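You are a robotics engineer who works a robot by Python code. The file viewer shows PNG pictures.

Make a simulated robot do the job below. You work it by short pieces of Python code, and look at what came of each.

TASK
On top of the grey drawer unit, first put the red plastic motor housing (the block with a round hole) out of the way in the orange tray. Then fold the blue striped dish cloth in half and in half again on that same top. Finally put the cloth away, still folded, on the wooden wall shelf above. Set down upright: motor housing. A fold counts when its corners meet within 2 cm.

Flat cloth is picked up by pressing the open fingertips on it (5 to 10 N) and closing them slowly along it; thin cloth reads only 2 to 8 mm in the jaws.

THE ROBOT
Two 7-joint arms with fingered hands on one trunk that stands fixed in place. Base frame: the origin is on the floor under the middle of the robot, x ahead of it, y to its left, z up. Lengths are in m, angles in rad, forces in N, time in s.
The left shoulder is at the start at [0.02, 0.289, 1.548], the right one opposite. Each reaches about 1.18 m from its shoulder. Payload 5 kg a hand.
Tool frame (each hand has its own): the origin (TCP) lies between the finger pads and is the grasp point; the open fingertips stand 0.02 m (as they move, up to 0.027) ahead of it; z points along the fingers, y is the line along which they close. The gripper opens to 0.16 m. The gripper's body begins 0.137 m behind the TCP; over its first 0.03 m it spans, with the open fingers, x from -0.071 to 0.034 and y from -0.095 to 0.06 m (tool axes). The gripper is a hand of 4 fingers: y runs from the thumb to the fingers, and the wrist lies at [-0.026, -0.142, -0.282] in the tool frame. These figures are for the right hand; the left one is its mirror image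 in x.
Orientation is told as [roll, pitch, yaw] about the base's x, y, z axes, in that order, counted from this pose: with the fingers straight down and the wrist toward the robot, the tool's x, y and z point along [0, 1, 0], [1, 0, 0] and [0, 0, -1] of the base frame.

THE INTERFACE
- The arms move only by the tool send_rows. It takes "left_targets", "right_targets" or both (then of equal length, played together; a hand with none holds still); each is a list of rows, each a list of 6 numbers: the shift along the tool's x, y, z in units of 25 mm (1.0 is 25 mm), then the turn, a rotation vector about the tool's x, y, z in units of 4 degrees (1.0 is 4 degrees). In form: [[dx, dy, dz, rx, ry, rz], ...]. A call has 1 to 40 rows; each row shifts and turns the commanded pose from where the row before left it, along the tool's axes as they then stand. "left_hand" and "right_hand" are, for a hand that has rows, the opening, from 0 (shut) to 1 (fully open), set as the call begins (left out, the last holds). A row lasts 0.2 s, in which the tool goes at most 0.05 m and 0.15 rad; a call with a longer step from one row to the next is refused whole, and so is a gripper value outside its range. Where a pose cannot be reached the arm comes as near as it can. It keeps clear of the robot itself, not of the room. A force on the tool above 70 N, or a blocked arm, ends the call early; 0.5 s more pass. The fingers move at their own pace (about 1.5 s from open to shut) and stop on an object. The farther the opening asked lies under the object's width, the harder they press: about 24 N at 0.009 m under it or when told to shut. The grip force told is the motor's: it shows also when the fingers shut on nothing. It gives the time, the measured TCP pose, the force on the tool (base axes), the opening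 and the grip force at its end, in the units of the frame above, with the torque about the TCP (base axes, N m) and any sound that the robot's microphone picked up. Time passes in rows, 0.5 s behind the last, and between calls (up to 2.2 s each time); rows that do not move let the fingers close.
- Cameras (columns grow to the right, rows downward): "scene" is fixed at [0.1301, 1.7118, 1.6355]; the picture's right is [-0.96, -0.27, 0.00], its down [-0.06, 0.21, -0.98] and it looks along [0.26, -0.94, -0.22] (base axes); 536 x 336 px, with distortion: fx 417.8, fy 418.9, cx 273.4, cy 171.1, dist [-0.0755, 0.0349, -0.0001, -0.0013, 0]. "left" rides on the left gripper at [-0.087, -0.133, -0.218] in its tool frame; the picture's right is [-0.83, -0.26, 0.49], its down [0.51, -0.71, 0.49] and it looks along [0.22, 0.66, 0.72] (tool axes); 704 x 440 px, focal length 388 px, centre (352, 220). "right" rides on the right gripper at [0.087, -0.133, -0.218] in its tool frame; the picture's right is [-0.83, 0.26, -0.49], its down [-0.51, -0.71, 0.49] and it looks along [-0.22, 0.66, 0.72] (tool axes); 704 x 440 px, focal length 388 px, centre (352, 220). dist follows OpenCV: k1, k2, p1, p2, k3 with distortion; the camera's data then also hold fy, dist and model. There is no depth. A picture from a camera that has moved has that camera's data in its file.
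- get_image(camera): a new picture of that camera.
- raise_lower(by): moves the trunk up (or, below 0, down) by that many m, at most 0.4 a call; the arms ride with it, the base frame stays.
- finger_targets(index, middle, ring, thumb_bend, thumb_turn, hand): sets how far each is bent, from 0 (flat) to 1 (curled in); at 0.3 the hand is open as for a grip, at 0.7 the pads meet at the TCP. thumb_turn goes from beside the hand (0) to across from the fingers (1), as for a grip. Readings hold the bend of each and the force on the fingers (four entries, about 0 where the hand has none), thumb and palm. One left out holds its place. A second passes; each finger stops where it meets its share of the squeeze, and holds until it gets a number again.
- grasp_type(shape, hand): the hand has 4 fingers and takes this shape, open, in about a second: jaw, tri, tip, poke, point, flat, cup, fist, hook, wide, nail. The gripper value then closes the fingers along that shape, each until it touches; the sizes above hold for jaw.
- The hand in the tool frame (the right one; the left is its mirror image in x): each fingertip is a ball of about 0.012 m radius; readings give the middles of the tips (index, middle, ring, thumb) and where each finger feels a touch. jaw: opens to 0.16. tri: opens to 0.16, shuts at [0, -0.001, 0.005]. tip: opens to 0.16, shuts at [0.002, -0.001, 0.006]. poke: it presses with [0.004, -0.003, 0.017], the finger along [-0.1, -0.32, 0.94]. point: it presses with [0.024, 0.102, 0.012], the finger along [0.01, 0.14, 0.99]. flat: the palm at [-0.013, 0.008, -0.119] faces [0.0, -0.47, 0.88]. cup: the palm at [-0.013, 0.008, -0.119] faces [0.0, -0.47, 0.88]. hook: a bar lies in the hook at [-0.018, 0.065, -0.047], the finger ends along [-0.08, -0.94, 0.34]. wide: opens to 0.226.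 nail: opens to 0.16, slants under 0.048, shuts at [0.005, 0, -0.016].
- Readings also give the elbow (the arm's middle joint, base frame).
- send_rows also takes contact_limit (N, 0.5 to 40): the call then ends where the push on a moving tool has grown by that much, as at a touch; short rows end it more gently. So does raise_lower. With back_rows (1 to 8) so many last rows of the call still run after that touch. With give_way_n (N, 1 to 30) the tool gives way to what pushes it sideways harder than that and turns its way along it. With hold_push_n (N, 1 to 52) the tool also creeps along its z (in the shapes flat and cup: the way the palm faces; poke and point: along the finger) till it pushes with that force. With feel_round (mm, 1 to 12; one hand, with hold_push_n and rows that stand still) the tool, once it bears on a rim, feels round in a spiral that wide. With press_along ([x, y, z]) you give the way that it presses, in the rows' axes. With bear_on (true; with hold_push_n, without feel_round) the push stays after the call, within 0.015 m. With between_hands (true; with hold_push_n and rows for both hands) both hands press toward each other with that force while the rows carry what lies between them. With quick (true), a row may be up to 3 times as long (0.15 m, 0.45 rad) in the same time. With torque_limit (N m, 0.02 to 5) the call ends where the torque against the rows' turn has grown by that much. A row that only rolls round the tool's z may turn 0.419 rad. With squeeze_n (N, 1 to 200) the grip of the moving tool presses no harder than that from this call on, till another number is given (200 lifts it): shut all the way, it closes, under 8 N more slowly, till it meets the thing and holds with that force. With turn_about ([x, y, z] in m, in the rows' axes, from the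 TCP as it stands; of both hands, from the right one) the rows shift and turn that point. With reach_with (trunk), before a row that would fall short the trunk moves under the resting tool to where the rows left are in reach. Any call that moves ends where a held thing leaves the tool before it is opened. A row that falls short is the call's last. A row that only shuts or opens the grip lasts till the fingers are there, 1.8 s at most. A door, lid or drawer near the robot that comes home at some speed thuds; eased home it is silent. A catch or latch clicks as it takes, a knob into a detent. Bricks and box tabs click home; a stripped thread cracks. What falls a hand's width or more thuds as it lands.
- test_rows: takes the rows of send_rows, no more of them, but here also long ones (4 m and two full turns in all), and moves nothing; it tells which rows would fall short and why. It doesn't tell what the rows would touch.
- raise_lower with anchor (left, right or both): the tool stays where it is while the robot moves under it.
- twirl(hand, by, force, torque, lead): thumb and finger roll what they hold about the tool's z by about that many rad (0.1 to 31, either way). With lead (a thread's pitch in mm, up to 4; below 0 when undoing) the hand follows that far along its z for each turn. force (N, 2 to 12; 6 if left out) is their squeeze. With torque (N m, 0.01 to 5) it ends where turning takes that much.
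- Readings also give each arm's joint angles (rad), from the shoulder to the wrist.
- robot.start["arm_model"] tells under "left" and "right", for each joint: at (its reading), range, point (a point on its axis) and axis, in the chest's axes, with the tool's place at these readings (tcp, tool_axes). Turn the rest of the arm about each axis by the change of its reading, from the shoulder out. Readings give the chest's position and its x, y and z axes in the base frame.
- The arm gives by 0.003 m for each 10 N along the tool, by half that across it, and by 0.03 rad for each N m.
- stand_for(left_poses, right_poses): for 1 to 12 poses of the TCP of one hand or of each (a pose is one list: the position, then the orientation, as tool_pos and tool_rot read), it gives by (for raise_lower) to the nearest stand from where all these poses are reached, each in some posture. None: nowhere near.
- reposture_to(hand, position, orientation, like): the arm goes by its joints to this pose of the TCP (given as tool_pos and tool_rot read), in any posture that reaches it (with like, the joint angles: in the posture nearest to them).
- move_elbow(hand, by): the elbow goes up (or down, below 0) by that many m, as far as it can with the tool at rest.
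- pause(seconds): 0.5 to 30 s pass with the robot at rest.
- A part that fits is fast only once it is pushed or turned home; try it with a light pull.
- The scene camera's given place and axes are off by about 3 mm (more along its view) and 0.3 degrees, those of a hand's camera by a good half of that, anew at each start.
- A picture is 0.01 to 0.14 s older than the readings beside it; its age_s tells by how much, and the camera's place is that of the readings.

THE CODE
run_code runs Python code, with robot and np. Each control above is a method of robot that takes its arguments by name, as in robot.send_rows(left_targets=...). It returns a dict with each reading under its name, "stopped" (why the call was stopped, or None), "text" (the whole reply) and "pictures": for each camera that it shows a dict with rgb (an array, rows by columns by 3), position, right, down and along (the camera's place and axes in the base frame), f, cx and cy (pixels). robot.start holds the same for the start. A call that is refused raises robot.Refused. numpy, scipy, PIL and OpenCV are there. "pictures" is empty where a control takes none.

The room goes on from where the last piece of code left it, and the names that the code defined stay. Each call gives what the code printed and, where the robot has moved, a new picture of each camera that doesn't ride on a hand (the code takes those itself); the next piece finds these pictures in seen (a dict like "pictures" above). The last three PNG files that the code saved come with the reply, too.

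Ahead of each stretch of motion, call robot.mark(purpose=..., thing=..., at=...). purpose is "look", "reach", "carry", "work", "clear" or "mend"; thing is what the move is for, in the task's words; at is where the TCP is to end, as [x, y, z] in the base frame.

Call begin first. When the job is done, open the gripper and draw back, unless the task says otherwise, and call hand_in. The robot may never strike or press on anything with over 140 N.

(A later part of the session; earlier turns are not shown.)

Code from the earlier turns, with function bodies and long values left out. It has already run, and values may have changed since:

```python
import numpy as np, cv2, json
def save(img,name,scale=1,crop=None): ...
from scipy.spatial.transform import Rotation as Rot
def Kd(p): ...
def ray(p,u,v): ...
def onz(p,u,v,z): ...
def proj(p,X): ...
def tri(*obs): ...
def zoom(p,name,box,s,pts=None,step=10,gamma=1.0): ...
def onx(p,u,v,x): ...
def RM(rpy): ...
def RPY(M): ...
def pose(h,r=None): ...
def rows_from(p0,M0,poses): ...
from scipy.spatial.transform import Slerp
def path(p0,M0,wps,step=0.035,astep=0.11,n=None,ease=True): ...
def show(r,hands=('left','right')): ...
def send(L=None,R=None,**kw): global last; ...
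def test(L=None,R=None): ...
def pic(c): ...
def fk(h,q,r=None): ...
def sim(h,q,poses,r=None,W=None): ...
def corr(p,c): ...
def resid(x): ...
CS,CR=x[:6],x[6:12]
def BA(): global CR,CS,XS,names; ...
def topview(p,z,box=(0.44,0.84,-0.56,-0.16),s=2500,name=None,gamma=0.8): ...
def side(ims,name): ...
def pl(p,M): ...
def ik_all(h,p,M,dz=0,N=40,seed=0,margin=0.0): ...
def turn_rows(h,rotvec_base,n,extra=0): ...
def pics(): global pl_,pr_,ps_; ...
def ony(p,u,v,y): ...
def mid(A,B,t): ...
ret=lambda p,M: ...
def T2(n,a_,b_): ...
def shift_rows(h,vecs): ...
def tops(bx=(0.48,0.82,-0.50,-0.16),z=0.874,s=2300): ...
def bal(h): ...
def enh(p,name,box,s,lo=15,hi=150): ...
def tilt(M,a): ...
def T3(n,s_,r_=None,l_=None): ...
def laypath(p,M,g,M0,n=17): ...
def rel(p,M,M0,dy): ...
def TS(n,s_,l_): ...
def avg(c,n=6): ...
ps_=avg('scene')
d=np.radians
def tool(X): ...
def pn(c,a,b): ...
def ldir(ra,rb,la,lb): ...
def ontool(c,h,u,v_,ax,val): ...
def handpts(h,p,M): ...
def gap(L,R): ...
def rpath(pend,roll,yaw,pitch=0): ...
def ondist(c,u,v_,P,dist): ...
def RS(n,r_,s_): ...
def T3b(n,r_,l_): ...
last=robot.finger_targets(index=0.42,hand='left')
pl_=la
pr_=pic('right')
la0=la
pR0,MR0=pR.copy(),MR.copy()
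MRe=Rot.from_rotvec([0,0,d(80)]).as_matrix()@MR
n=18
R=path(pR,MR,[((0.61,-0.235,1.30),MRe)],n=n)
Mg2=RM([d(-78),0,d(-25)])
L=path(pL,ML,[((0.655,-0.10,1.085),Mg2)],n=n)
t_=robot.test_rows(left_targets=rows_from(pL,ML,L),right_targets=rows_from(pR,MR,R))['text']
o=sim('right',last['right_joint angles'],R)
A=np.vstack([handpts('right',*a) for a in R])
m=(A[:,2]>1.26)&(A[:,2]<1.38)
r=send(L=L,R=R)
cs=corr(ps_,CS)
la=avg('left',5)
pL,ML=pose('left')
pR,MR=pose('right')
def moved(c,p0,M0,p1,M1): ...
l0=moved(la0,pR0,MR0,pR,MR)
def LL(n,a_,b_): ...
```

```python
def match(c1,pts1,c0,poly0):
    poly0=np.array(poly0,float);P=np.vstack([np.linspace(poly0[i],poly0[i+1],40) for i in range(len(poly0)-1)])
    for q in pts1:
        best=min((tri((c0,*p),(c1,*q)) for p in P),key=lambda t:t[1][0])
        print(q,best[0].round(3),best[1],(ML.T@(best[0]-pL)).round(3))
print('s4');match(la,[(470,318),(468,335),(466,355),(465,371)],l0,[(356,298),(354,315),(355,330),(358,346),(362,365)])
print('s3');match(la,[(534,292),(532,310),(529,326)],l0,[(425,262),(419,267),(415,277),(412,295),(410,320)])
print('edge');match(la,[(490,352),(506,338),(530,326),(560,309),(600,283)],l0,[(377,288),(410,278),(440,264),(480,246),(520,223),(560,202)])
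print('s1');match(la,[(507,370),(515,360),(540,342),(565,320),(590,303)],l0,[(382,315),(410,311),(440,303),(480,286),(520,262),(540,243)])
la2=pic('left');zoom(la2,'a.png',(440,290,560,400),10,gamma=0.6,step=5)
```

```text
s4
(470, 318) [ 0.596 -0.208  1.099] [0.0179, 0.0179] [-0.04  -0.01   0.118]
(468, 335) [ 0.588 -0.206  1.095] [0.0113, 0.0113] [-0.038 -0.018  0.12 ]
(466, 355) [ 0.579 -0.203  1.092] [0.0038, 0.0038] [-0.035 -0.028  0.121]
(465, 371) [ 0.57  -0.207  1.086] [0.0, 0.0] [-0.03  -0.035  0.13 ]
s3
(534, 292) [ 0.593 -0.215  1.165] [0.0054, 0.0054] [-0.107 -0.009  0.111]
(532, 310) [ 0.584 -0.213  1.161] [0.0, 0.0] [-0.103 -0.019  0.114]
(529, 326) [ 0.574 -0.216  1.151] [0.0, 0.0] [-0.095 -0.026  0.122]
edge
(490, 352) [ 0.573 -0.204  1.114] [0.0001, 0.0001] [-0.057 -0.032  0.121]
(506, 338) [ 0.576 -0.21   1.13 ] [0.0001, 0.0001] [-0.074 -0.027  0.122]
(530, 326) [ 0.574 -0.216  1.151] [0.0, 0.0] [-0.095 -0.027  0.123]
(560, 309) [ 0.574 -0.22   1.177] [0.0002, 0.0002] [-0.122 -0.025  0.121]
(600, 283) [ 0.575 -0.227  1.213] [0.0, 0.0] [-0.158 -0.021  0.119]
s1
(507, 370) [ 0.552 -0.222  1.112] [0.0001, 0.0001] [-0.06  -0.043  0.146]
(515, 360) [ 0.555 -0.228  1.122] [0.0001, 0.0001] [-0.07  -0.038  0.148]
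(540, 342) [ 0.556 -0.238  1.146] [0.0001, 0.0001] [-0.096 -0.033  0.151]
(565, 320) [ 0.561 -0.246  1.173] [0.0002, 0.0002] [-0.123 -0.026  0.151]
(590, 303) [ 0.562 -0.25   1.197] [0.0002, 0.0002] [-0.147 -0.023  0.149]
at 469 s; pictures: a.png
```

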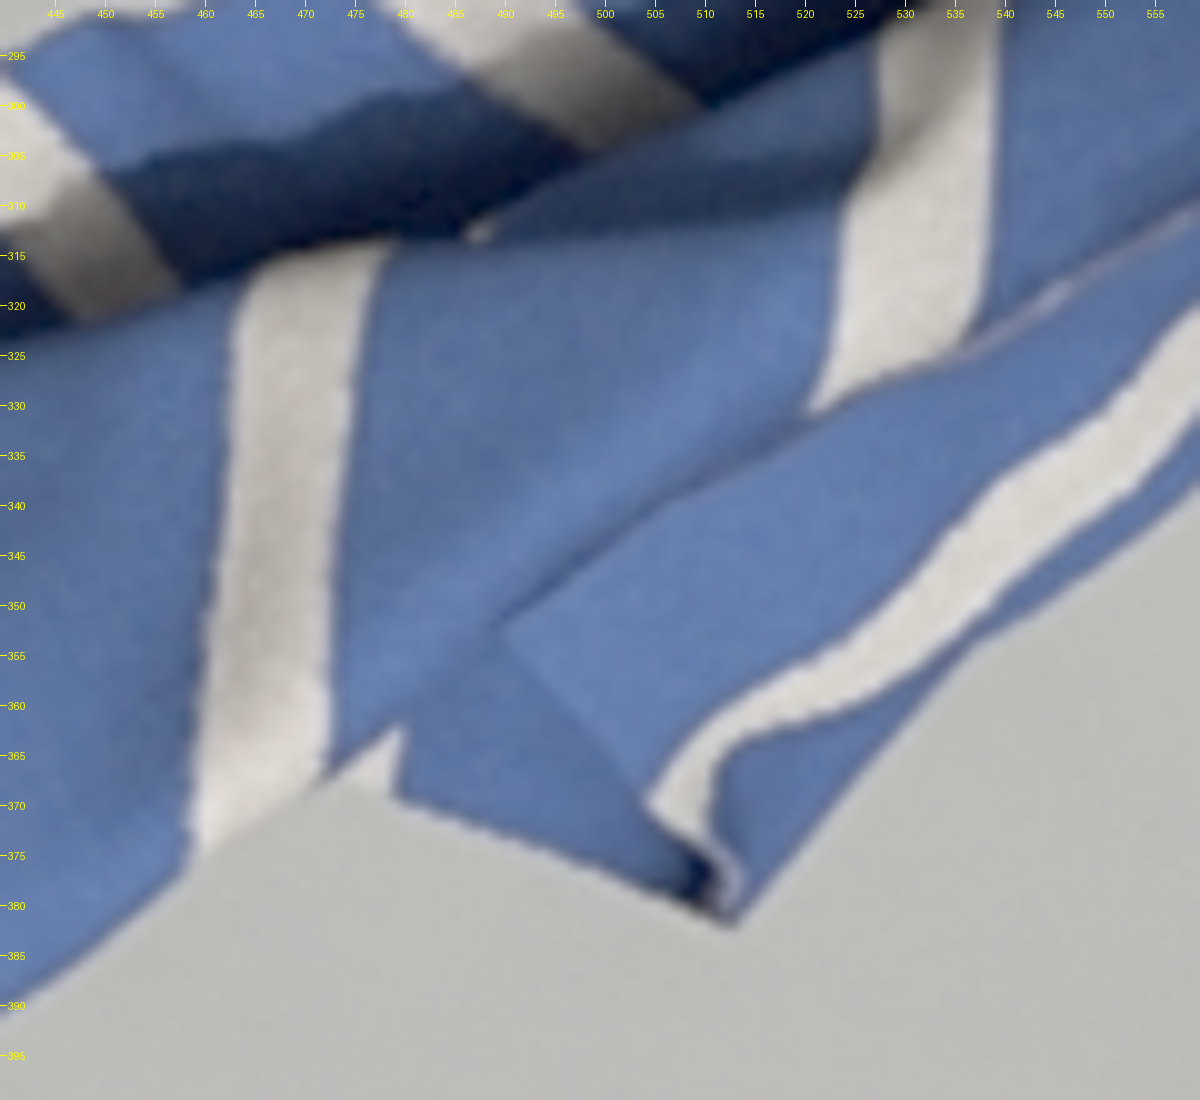

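```python
print(np.degrees(RPY(MR)))
for roll,pitch,yaw in [(-35,-0.35,100),(-35,-0.35,120),(-25,-0.35,110),(-45,-0.3,115)]:
    Me=RM([d(roll),pitch,d(yaw)])
    R=path(pR,MR,[((0.62,-0.235,1.295),Me)],n=14)
    t_=robot.test_rows(right_targets=rows_from(pR,MR,R))['text'];o=sim('right',last['right_joint angles'],R)
    A=np.vstack([handpts('right',*a) for a in R])
    print(roll,pitch,yaw,t_[:60],o[-1][0].round(2),o[-1][1].round(3),A.min(0).round(3),A.max(0).round(3),gap([(pL,ML)],[R[-1]]))
```

```text
[ 13.9229 -11.2873 100.153 ]
-35 -0.35 100 every row is in reach
right fingertips at the last pose, as  [ 2.74  0.55 -0.05  1.95 -2.21  0.88  0.3 ] [ 0.201 -0.521  1.738] [ 0.441 -0.515  1.264] [ 0.79  -0.157  1.564] [0.201]
-35 -0.35 120 every row is in reach
right fingertips at the last pose, as  [ 2.56  0.51  0.02  1.67 -2.42  1.25  0.34] [ 0.264 -0.504  1.708] [ 0.51  -0.544  1.264] [ 0.792 -0.156  1.563] [0.212]
-25 -0.35 110 every row is in reach
right fingertips at the last pose, as  [ 2.59  0.43 -0.03  1.68 -2.38  1.22  0.52] [ 0.264 -0.473  1.728] [ 0.505 -0.527  1.269] [ 0.792 -0.156  1.564] [0.213]
-45 -0.3 115 every row is in reach
right fingertips at the last pose, as  [ 2.67  0.62 -0.    1.88 -2.33  1.    0.14] [ 0.215 -0.546  1.711] [ 0.472 -0.537  1.26 ] [ 0.79  -0.156  1.564] [0.201]
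at 473 s; pictures: scene
```

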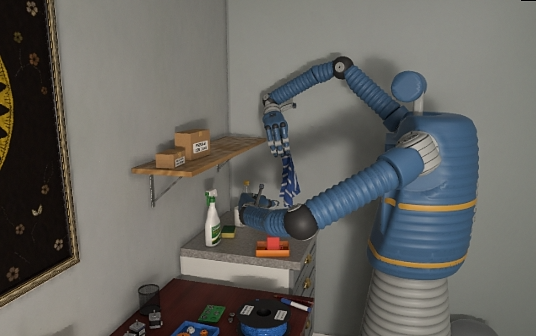

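```python
Me=RM([d(-35),-0.35,d(55)])
R=path(pR,MR,[((0.625,-0.235,1.29),Me)],n=16)
t_=robot.test_rows(right_targets=rows_from(pR,MR,R))['text'];o=sim('right',last['right_joint angles'],R)
A=np.vstack([handpts('right',*a) for a in R]);m=(A[:,2]>1.26)&(A[:,2]<1.38)
print(t_[:60],o[-1][0].round(2),o[-1][1].round(3),min(e[1] for q,e in o),A.min(0).round(3),A[m,0].max().round(3),min(gap([(pL,ML)]*len(R),R)))
```

```text
every row is in reach
right fingertips at the last pose, as  [ 2.89  0.15 -0.07  2.41 -0.7   0.69 -0.42] [ 0.162 -0.355  1.821] -0.49554424958618964 [ 0.323 -0.469  1.259] 0.716 0.18
at 476 s; pictures: scene
```

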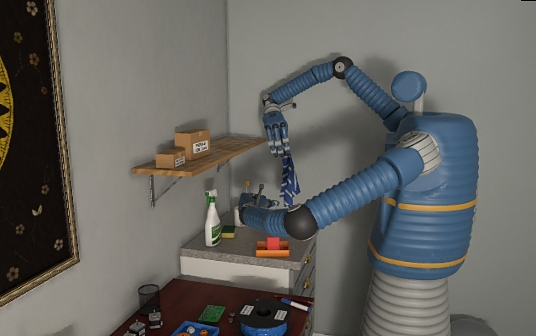

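```python
Me=RM([d(-35),-0.35,d(55)])
Mm=Slerp([0,1],Rot.from_matrix([MR,Me]))(0.5).as_matrix()
R=path(pR,MR,[((0.64,-0.228,1.29),Mm),((0.665,-0.23,1.285),Me)],n=16)
t_=robot.test_rows(right_targets=rows_from(pR,MR,R))['text'];o=sim('right',last['right_joint angles'],R)
A=np.vstack([handpts('right',*a) for a in R]);m=(A[:,2]>1.26)&(A[:,2]<1.38)
print(t_[:60],o[-1][0].round(2),o[-1][1].round(3),min(e[1] for q,e in o),A.min(0).round(3),A[m,0].max().round(3))
assert 'every row is in reach' in t_ and A[m,0].max()<0.775 and min(e[1] for q,e in o)>-0.505
robot.mark(purpose='mend',thing='blue striped dish cloth',at=[0.665,-0.23,1.285])
r=send(R=R);print(r['stopped'])
pics();cr=corr(pr_,CR*0.5);cs=corr(ps_,CS)
zoom(ps_,'s.png',(220,100,340,230),7)
```

```text
every row is in reach
right fingertips at the last pose, as  [ 2.82  0.14 -0.04  2.31 -0.7   0.67 -0.39] [ 0.193 -0.349  1.81 ] -0.4835395273795465 [ 0.363 -0.462  1.254] 0.729
t 482.6 stopped: None
right pos [0.6646, -0.2283, 1.2844] rot [-0.609, -0.351, 0.956] F [-0.1, 0.9, -0.6] T [0.0, -0.01, -0.03] w 0.0 grip 23.9 ff [0.0, 0.0, 0.0, 0.1, 0.0, 0.0] elbow [0.1833, -0.349, 1.8165]
  > right joints allow a turn about the tool's z of: [6.283, -0.349]
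None
at 484 s; pictures: scene, l.png, r.png, s.png
```

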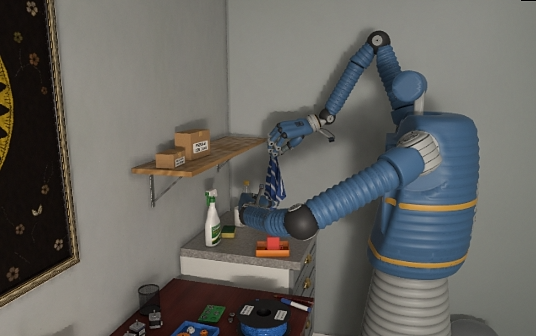

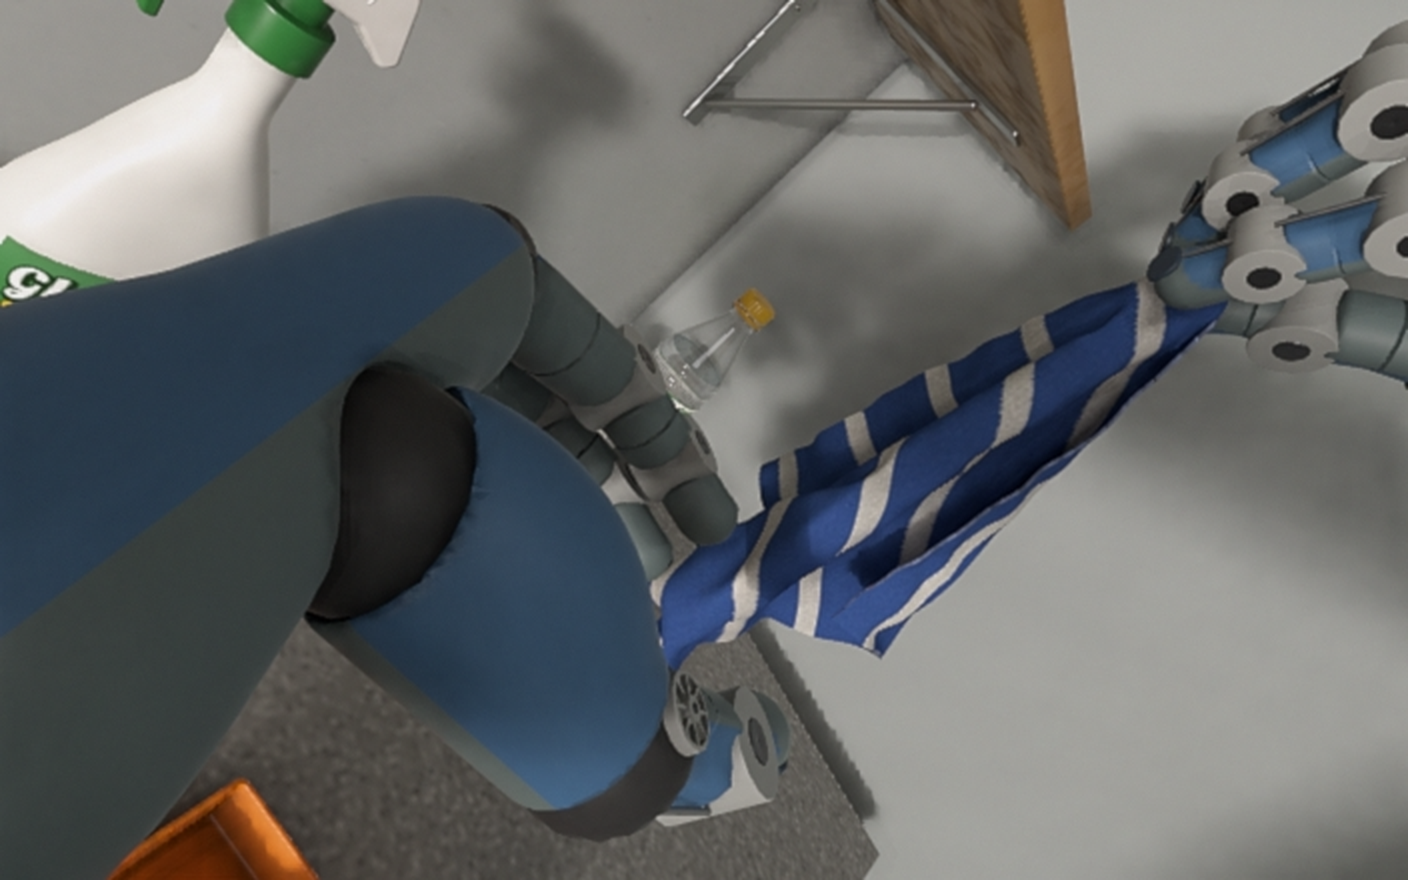

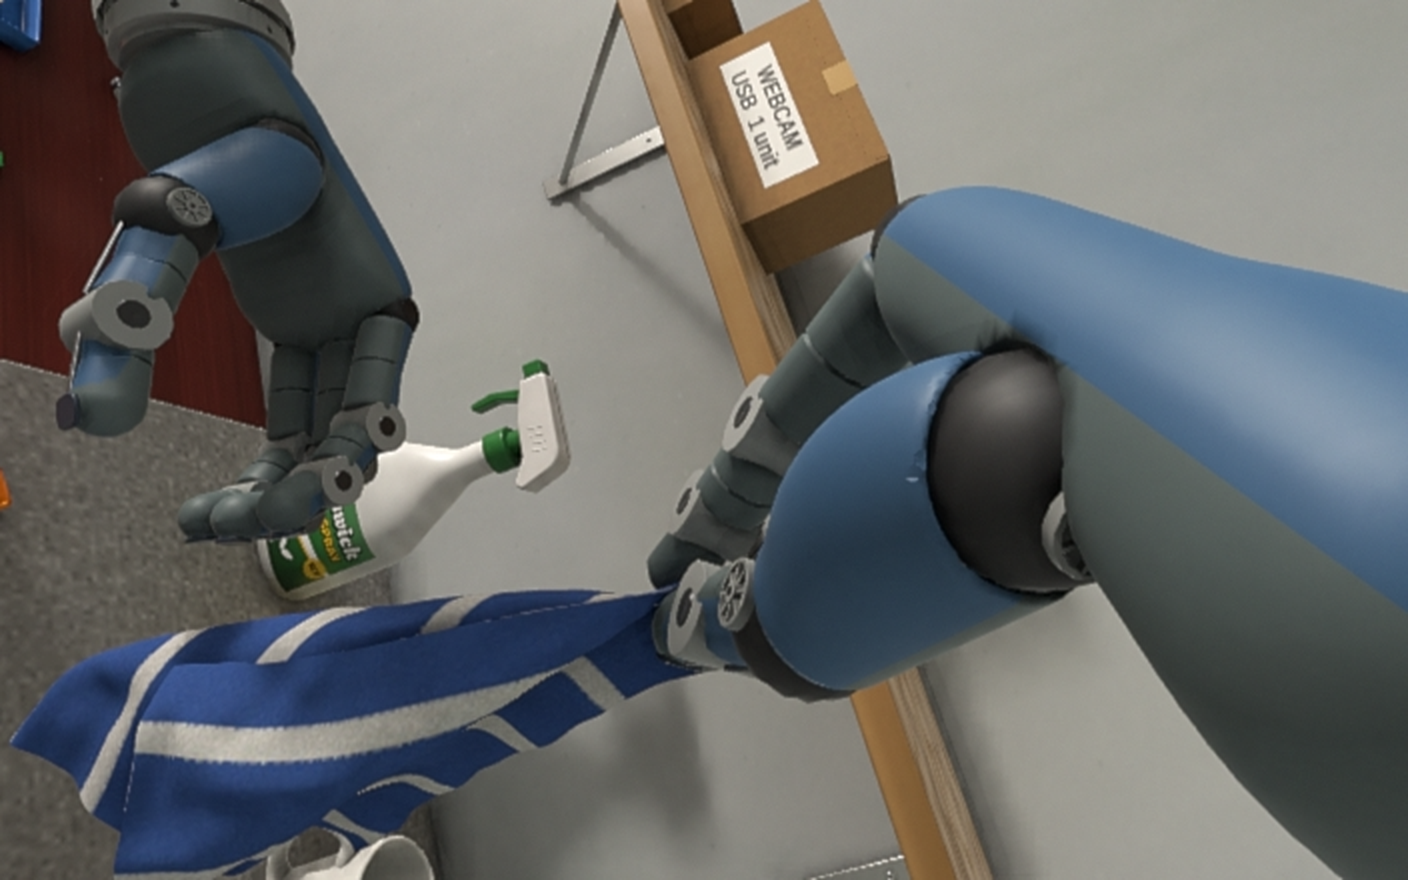

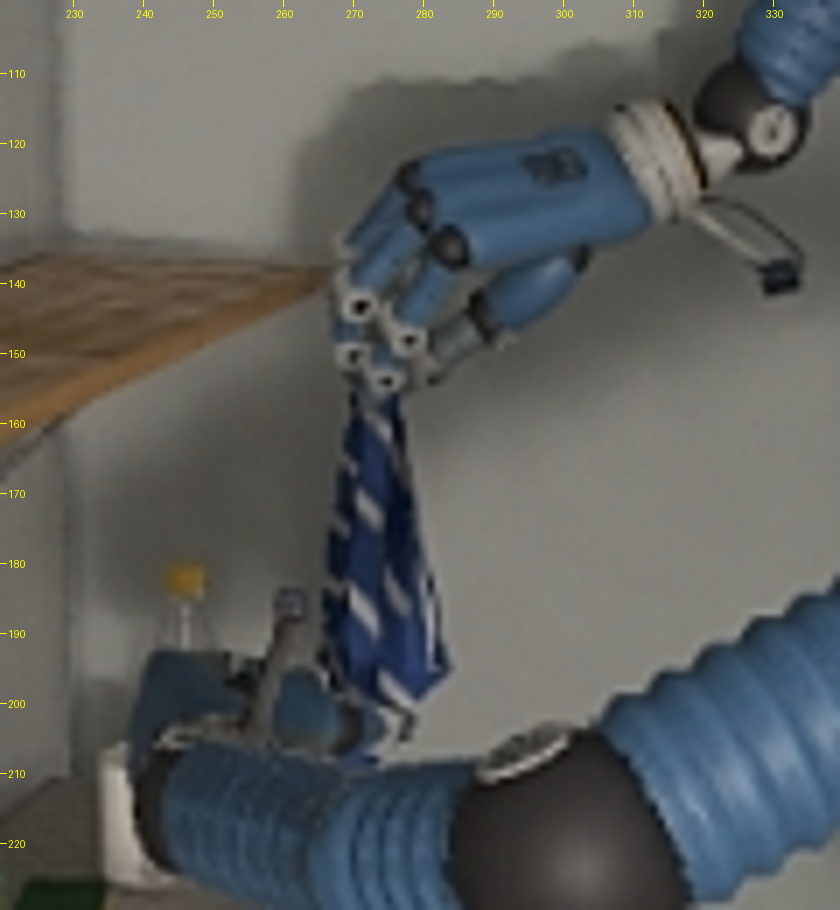

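```python
pics();cr=corr(pr_,CR*0.5);pL,ML=pose('left');pR,MR=pose('right')
zoom(pl_,'a.png',(330,200,560,345),6,gamma=0.55)
zoom(pr_,'b.png',(0,285,230,440),6,gamma=0.55)
```

```text
at 488 s; pictures: r.png, a.png, b.png
```

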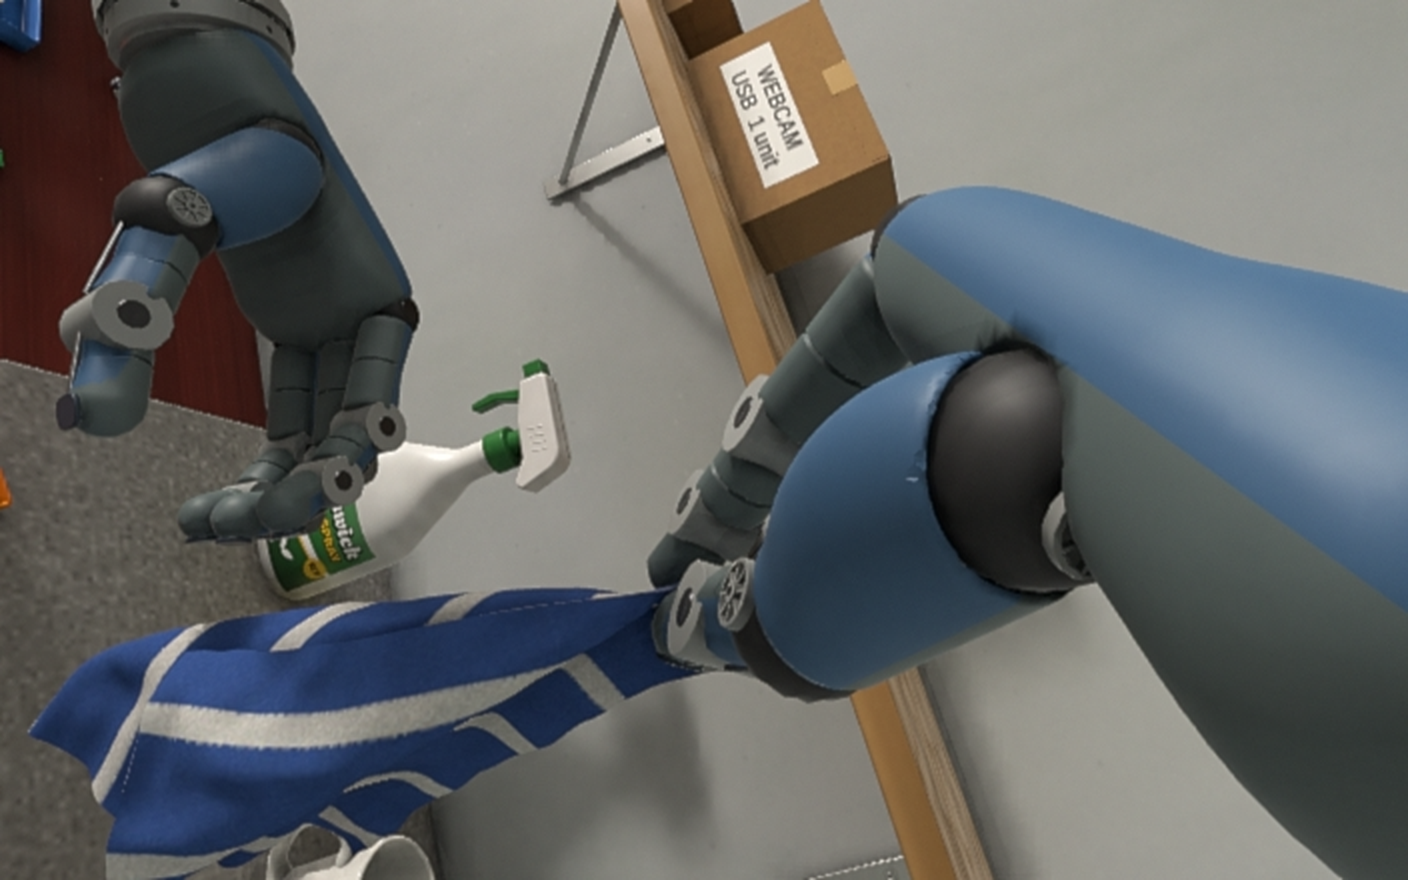

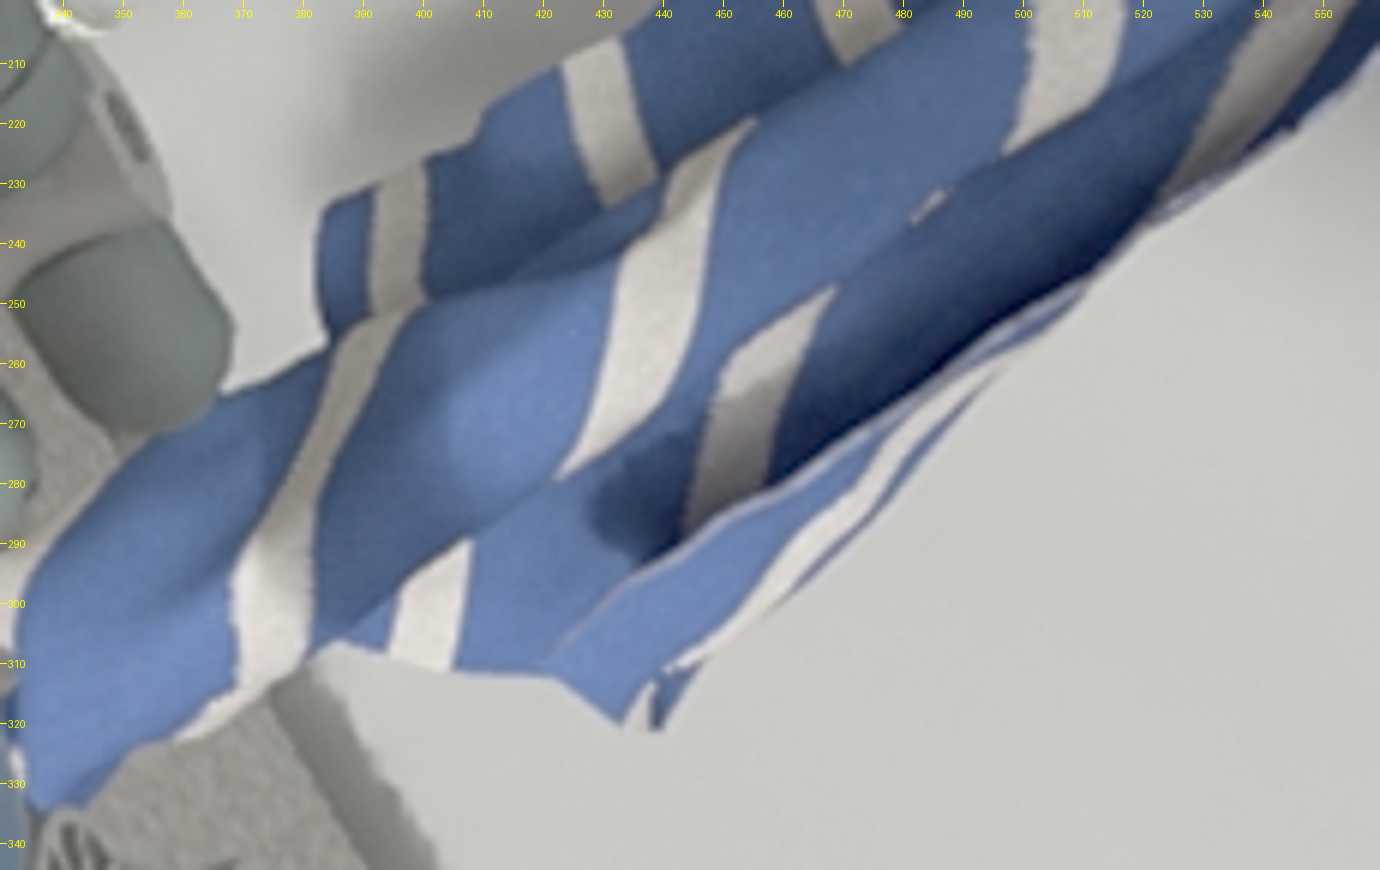

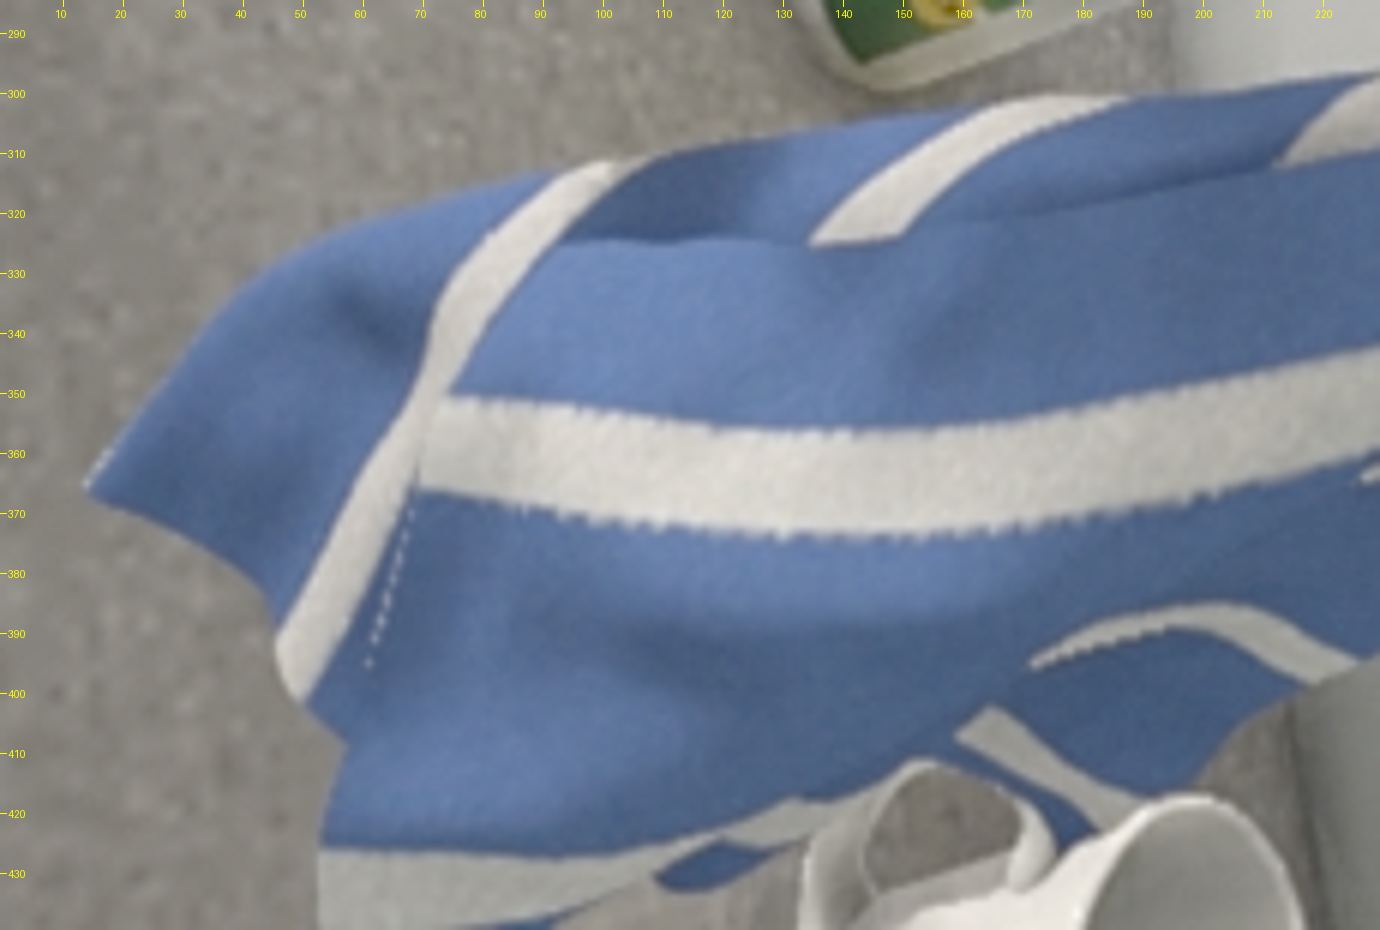

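```python
last=robot.pause(seconds=3)
ra=avg('right',4);la=avg('left',4);pl_=la;cr=corr(ra,CR*0.5);pL,ML=pose('left')
zoom(la,'a.png',(330,200,560,345),6,gamma=0.55)
zoom(ra,'b.png',(0,285,230,440),6,gamma=0.55)
```

```text
at 497 s; pictures: scene, a.png, b.png
```

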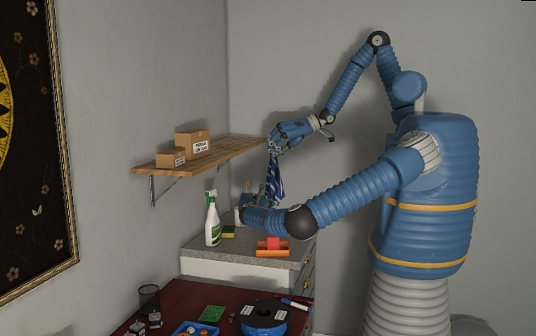

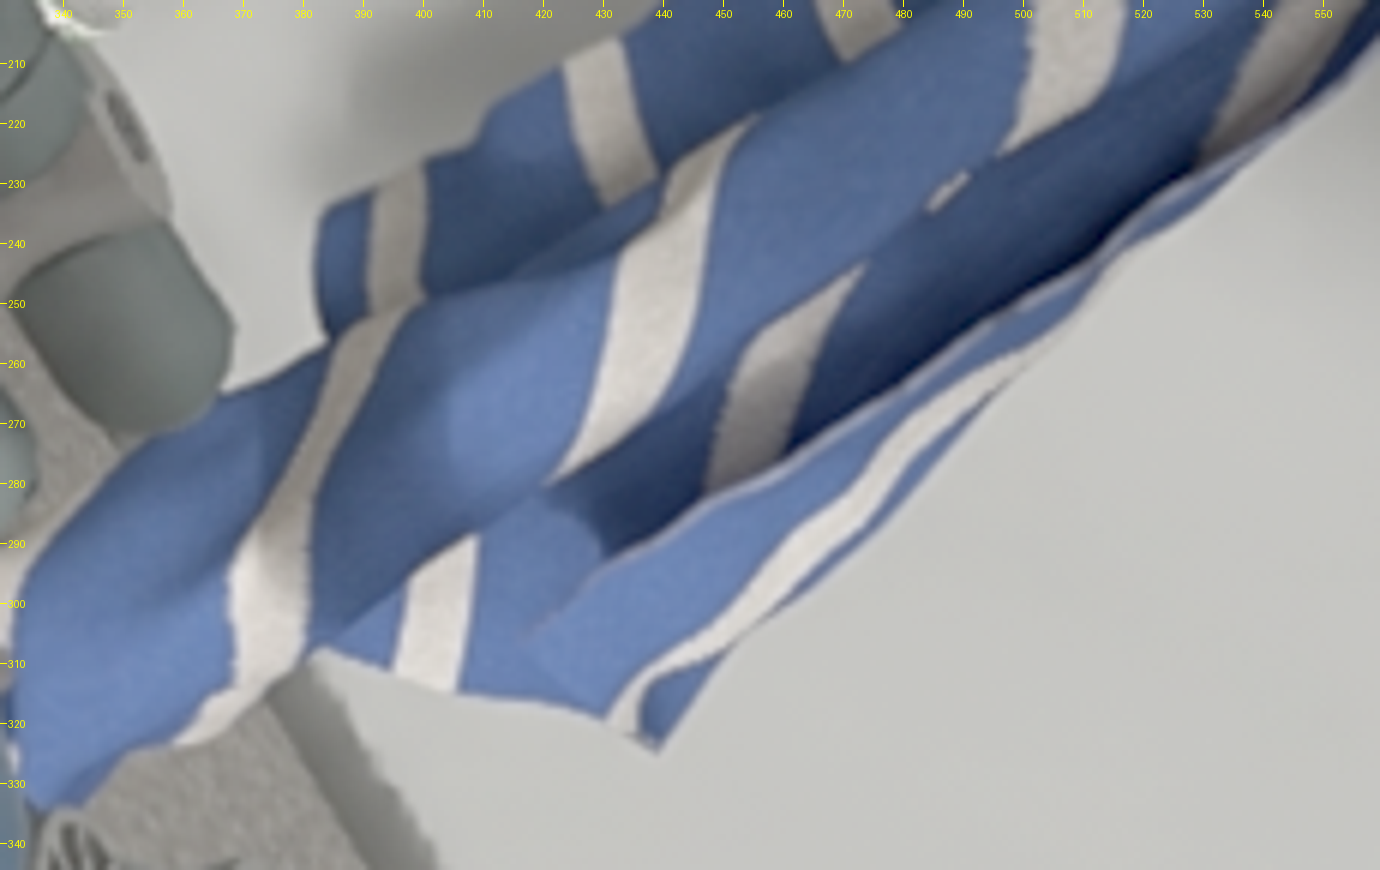

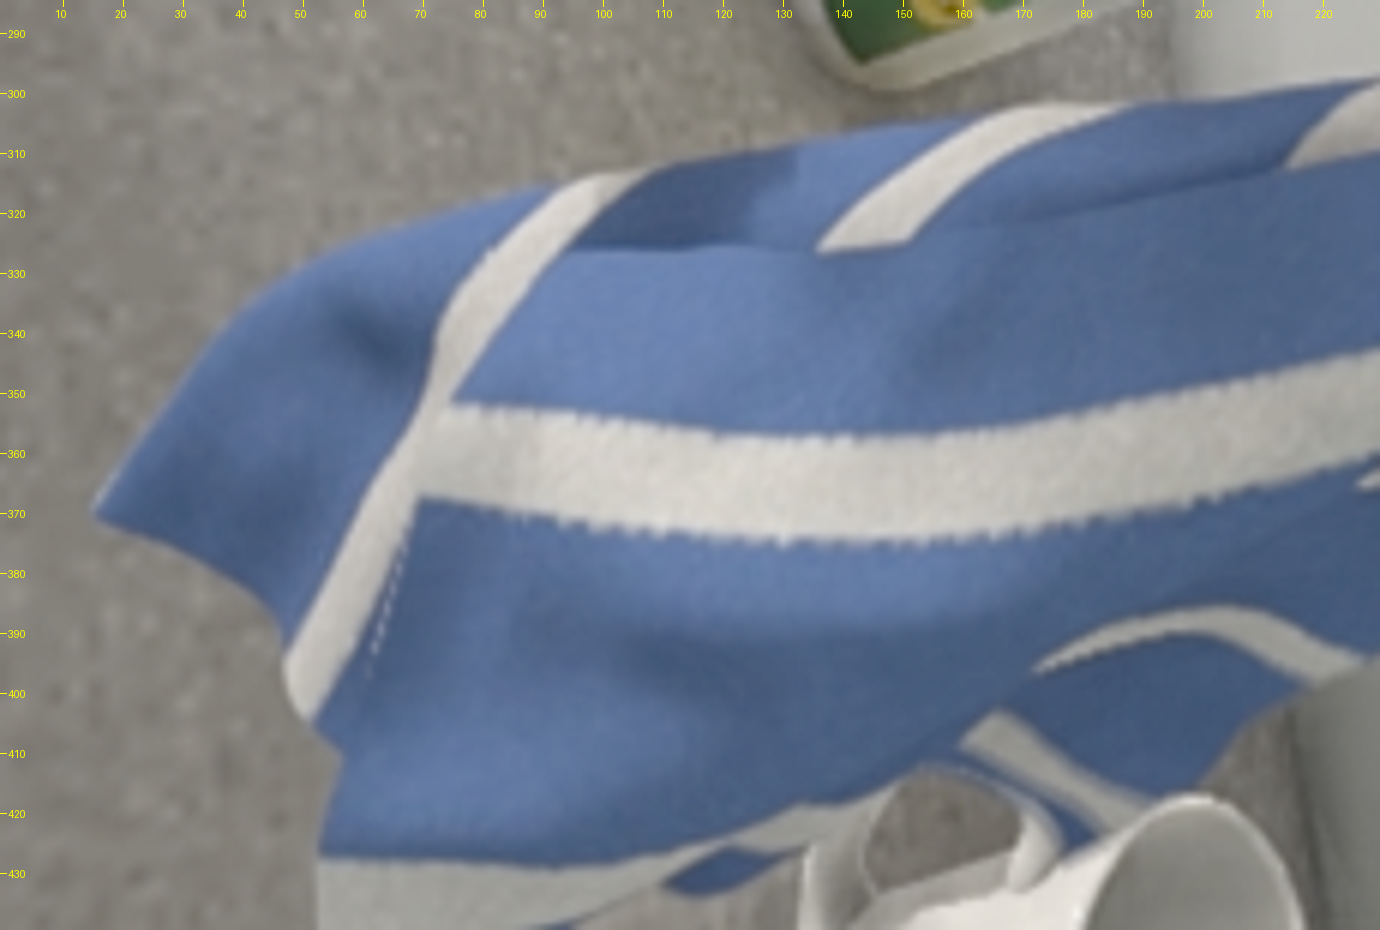

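```python
print('C1',T2('C1',(81,326),(416,307)))
print('edge');match(la,[(416,307),(430,294),(448,282),(470,271),(500,249)],cr,[(75,326),(115,325),(140,326),(170,321),(215,312),(260,302)])
print('s1');match(la,[(433,320),(442,310),(458,295),(478,274)],cr,[(70,359),(100,362),(140,365),(180,361),(230,351)])
print('s4');match(la,[(392,252),(382,272),(374,292),(374,305),(366,319)],cr,[(104,313),(88,323),(76,342),(64,372),(50,400)])
print('s3');match(la,[(448,225),(440,245),(436,262),(426,277)],cr,[(185,301),(165,306),(152,315),(143,325)])
for q in [(402,314),(404,292),(455,279),(462,255)]:print(q,[ontool(la,'left',*q,2,z) for z in (0.13,0.15,0.17)])
```

```text
C1 [ 0.6336 -0.1862  1.0869] [0.0012, 0.0012]
C1 [ 0.6336 -0.1862  1.0869]
edge
(416, 307) [ 0.635 -0.186  1.088] [0.0001, 0.0001] [-0.023  0.017  0.086]
(430, 294) [ 0.637 -0.191  1.103] [0.0, 0.0] [-0.038  0.021  0.086]
(448, 282) [ 0.638 -0.196  1.121] [0.0001, 0.0001] [-0.056  0.024  0.087]
(470, 271) [ 0.635 -0.202  1.14 ] [0.0001, 0.0001] [-0.077  0.024  0.089]
(500, 249) [ 0.637 -0.206  1.171] [0.0001, 0.0001] [-0.107  0.028  0.085]
s1
(433, 320) [ 0.62  -0.209  1.087] [0.0018, 0.0018] [-0.027  0.013  0.113]
(442, 310) [ 0.621 -0.212  1.097] [0.0, 0.0] [-0.038  0.016  0.113]
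(458, 295) [ 0.625 -0.22   1.115] [0.0001, 0.0001] [-0.056  0.022  0.114]
(478, 274) [ 0.631 -0.228  1.139] [0.0, 0.0] [-0.081  0.031  0.114]
s4
(392, 252) [ 0.671 -0.176  1.09 ] [0.016, 0.016] [-0.019  0.046  0.061]
(382, 272) [ 0.669 -0.174  1.079] [0.0069, 0.0069] [-0.008  0.043  0.063]
(374, 292) [ 0.664 -0.174  1.067] [0.0, 0.0] [0.003 0.038 0.067]
(374, 305) [ 0.656 -0.187  1.054] [0.0, 0.0] [0.012 0.037 0.085]
(366, 319) [ 0.655 -0.227  1.019] [0.0014, 0.0014] [0.039 0.053 0.128]
s3
(448, 225) [ 0.674 -0.186  1.15 ] [0.0023, 0.0023] [-0.08   0.052  0.057]
(440, 245) [ 0.666 -0.186  1.136] [0.0001, 0.0001] [-0.067  0.045  0.063]
(436, 262) [ 0.657 -0.194  1.123] [0.0, 0.0] [-0.056  0.04   0.076]
(426, 277) [ 0.655 -0.194  1.112] [0.006, 0.006] [-0.046  0.039  0.079]
(402, 314) [array([0.0025, 0.0388, 0.13  ]), array([0.0076, 0.0487, 0.15  ]), array([0.0128, 0.0586, 0.17  ])]
(404, 292) [array([-0.008 ,  0.0592,  0.13  ]), array([-0.0035,  0.0702,  0.15  ]), array([0.0011, 0.0813, 0.17  ])]
(455, 279) [array([-0.0595,  0.0454,  0.13  ]), array([-0.0579,  0.0557,  0.15  ]), array([-0.0564,  0.0659,  0.17  ])]
(462, 255) [array([-0.0767,  0.0647,  0.13  ]), array([-0.0761,  0.0761,  0.15  ]), array([-0.0755,  0.0875,  0.17  ])]
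at 497 s; pictures: none, as the robot has not moved
```

```python
Mn=RM([d(-78),0,d(-11)])
def tcp_for_tip(tip,M,hw): return pL+ML@np.array(tip)-M@np.array([0,hw,0.006])
w1=tcp_for_tip((-0.046,0.027,0.05),Mn,0.028);w2=tcp_for_tip((-0.047,0.034,0.084),Mn,0.028);w3=tcp_for_tip((-0.047,0.037,0.108),Mn,0.028)
L=path(pL,ML,[(w1,Mn),(w2,Mn),(w3,Mn)],step=0.012,astep=0.05)
t_=robot.test_rows(left_targets=rows_from(pL,ML,L))['text'];print(t_[:200],len(L),sim('left',last['left_joint angles'],L)[-1],min(gap(L,[(pR,MR)]*len(L))))
assert 'every row is in reach' in t_
robot.mark(purpose='reach',thing='blue striped dish cloth',at=w3.round(3).tolist())
r=send(L=L,left_hand=0.2);print(r['stopped'],r['left_fingertips'])
pics();cr=corr(pr_,CR*0.5)
zoom(pl_,'a.png',(290,190,520,370),6,gamma=0.55)
```

```text
every row is in reach
left fingertips at the last pose, as now bent (base frame): [[0.653, -0.225, 1.118], [0.654, -0.219, 1.089], [0.657, -0.208, 1.062], [0.573, -0.207, 1.107]] 13 (array([ 1.1151,  0.5001,  1.5519,  1.746 , -0.3634,  0.1767, -0.1746]), array([0.3848, 0.4758, 1.2198])) 0.107
t 503.3 stopped: None
left pos [0.6151, -0.21, 1.1101] rot [-1.358, 0.002, -0.189] F [1.0, -0.1, 0.2] T [-0.02, 0.02, 0.05] w 0.0333 grip 0.0 ff [0.0, 0.0, 0.1, 0.0, 0.1, 0.0] elbow [0.3877, 0.4797, 1.2253]
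  > left joints allow a turn about the tool's z of: [2.443, -3.316]
None [[-0.0099, 0.0276, 0.0062], [0.0185, 0.0276, 0.006], [0.0485, 0.0296, -0.0001], [0.0001, -0.0298, 0.0043]]
at 505 s; pictures: scene, l.png, r.png, a.png
```

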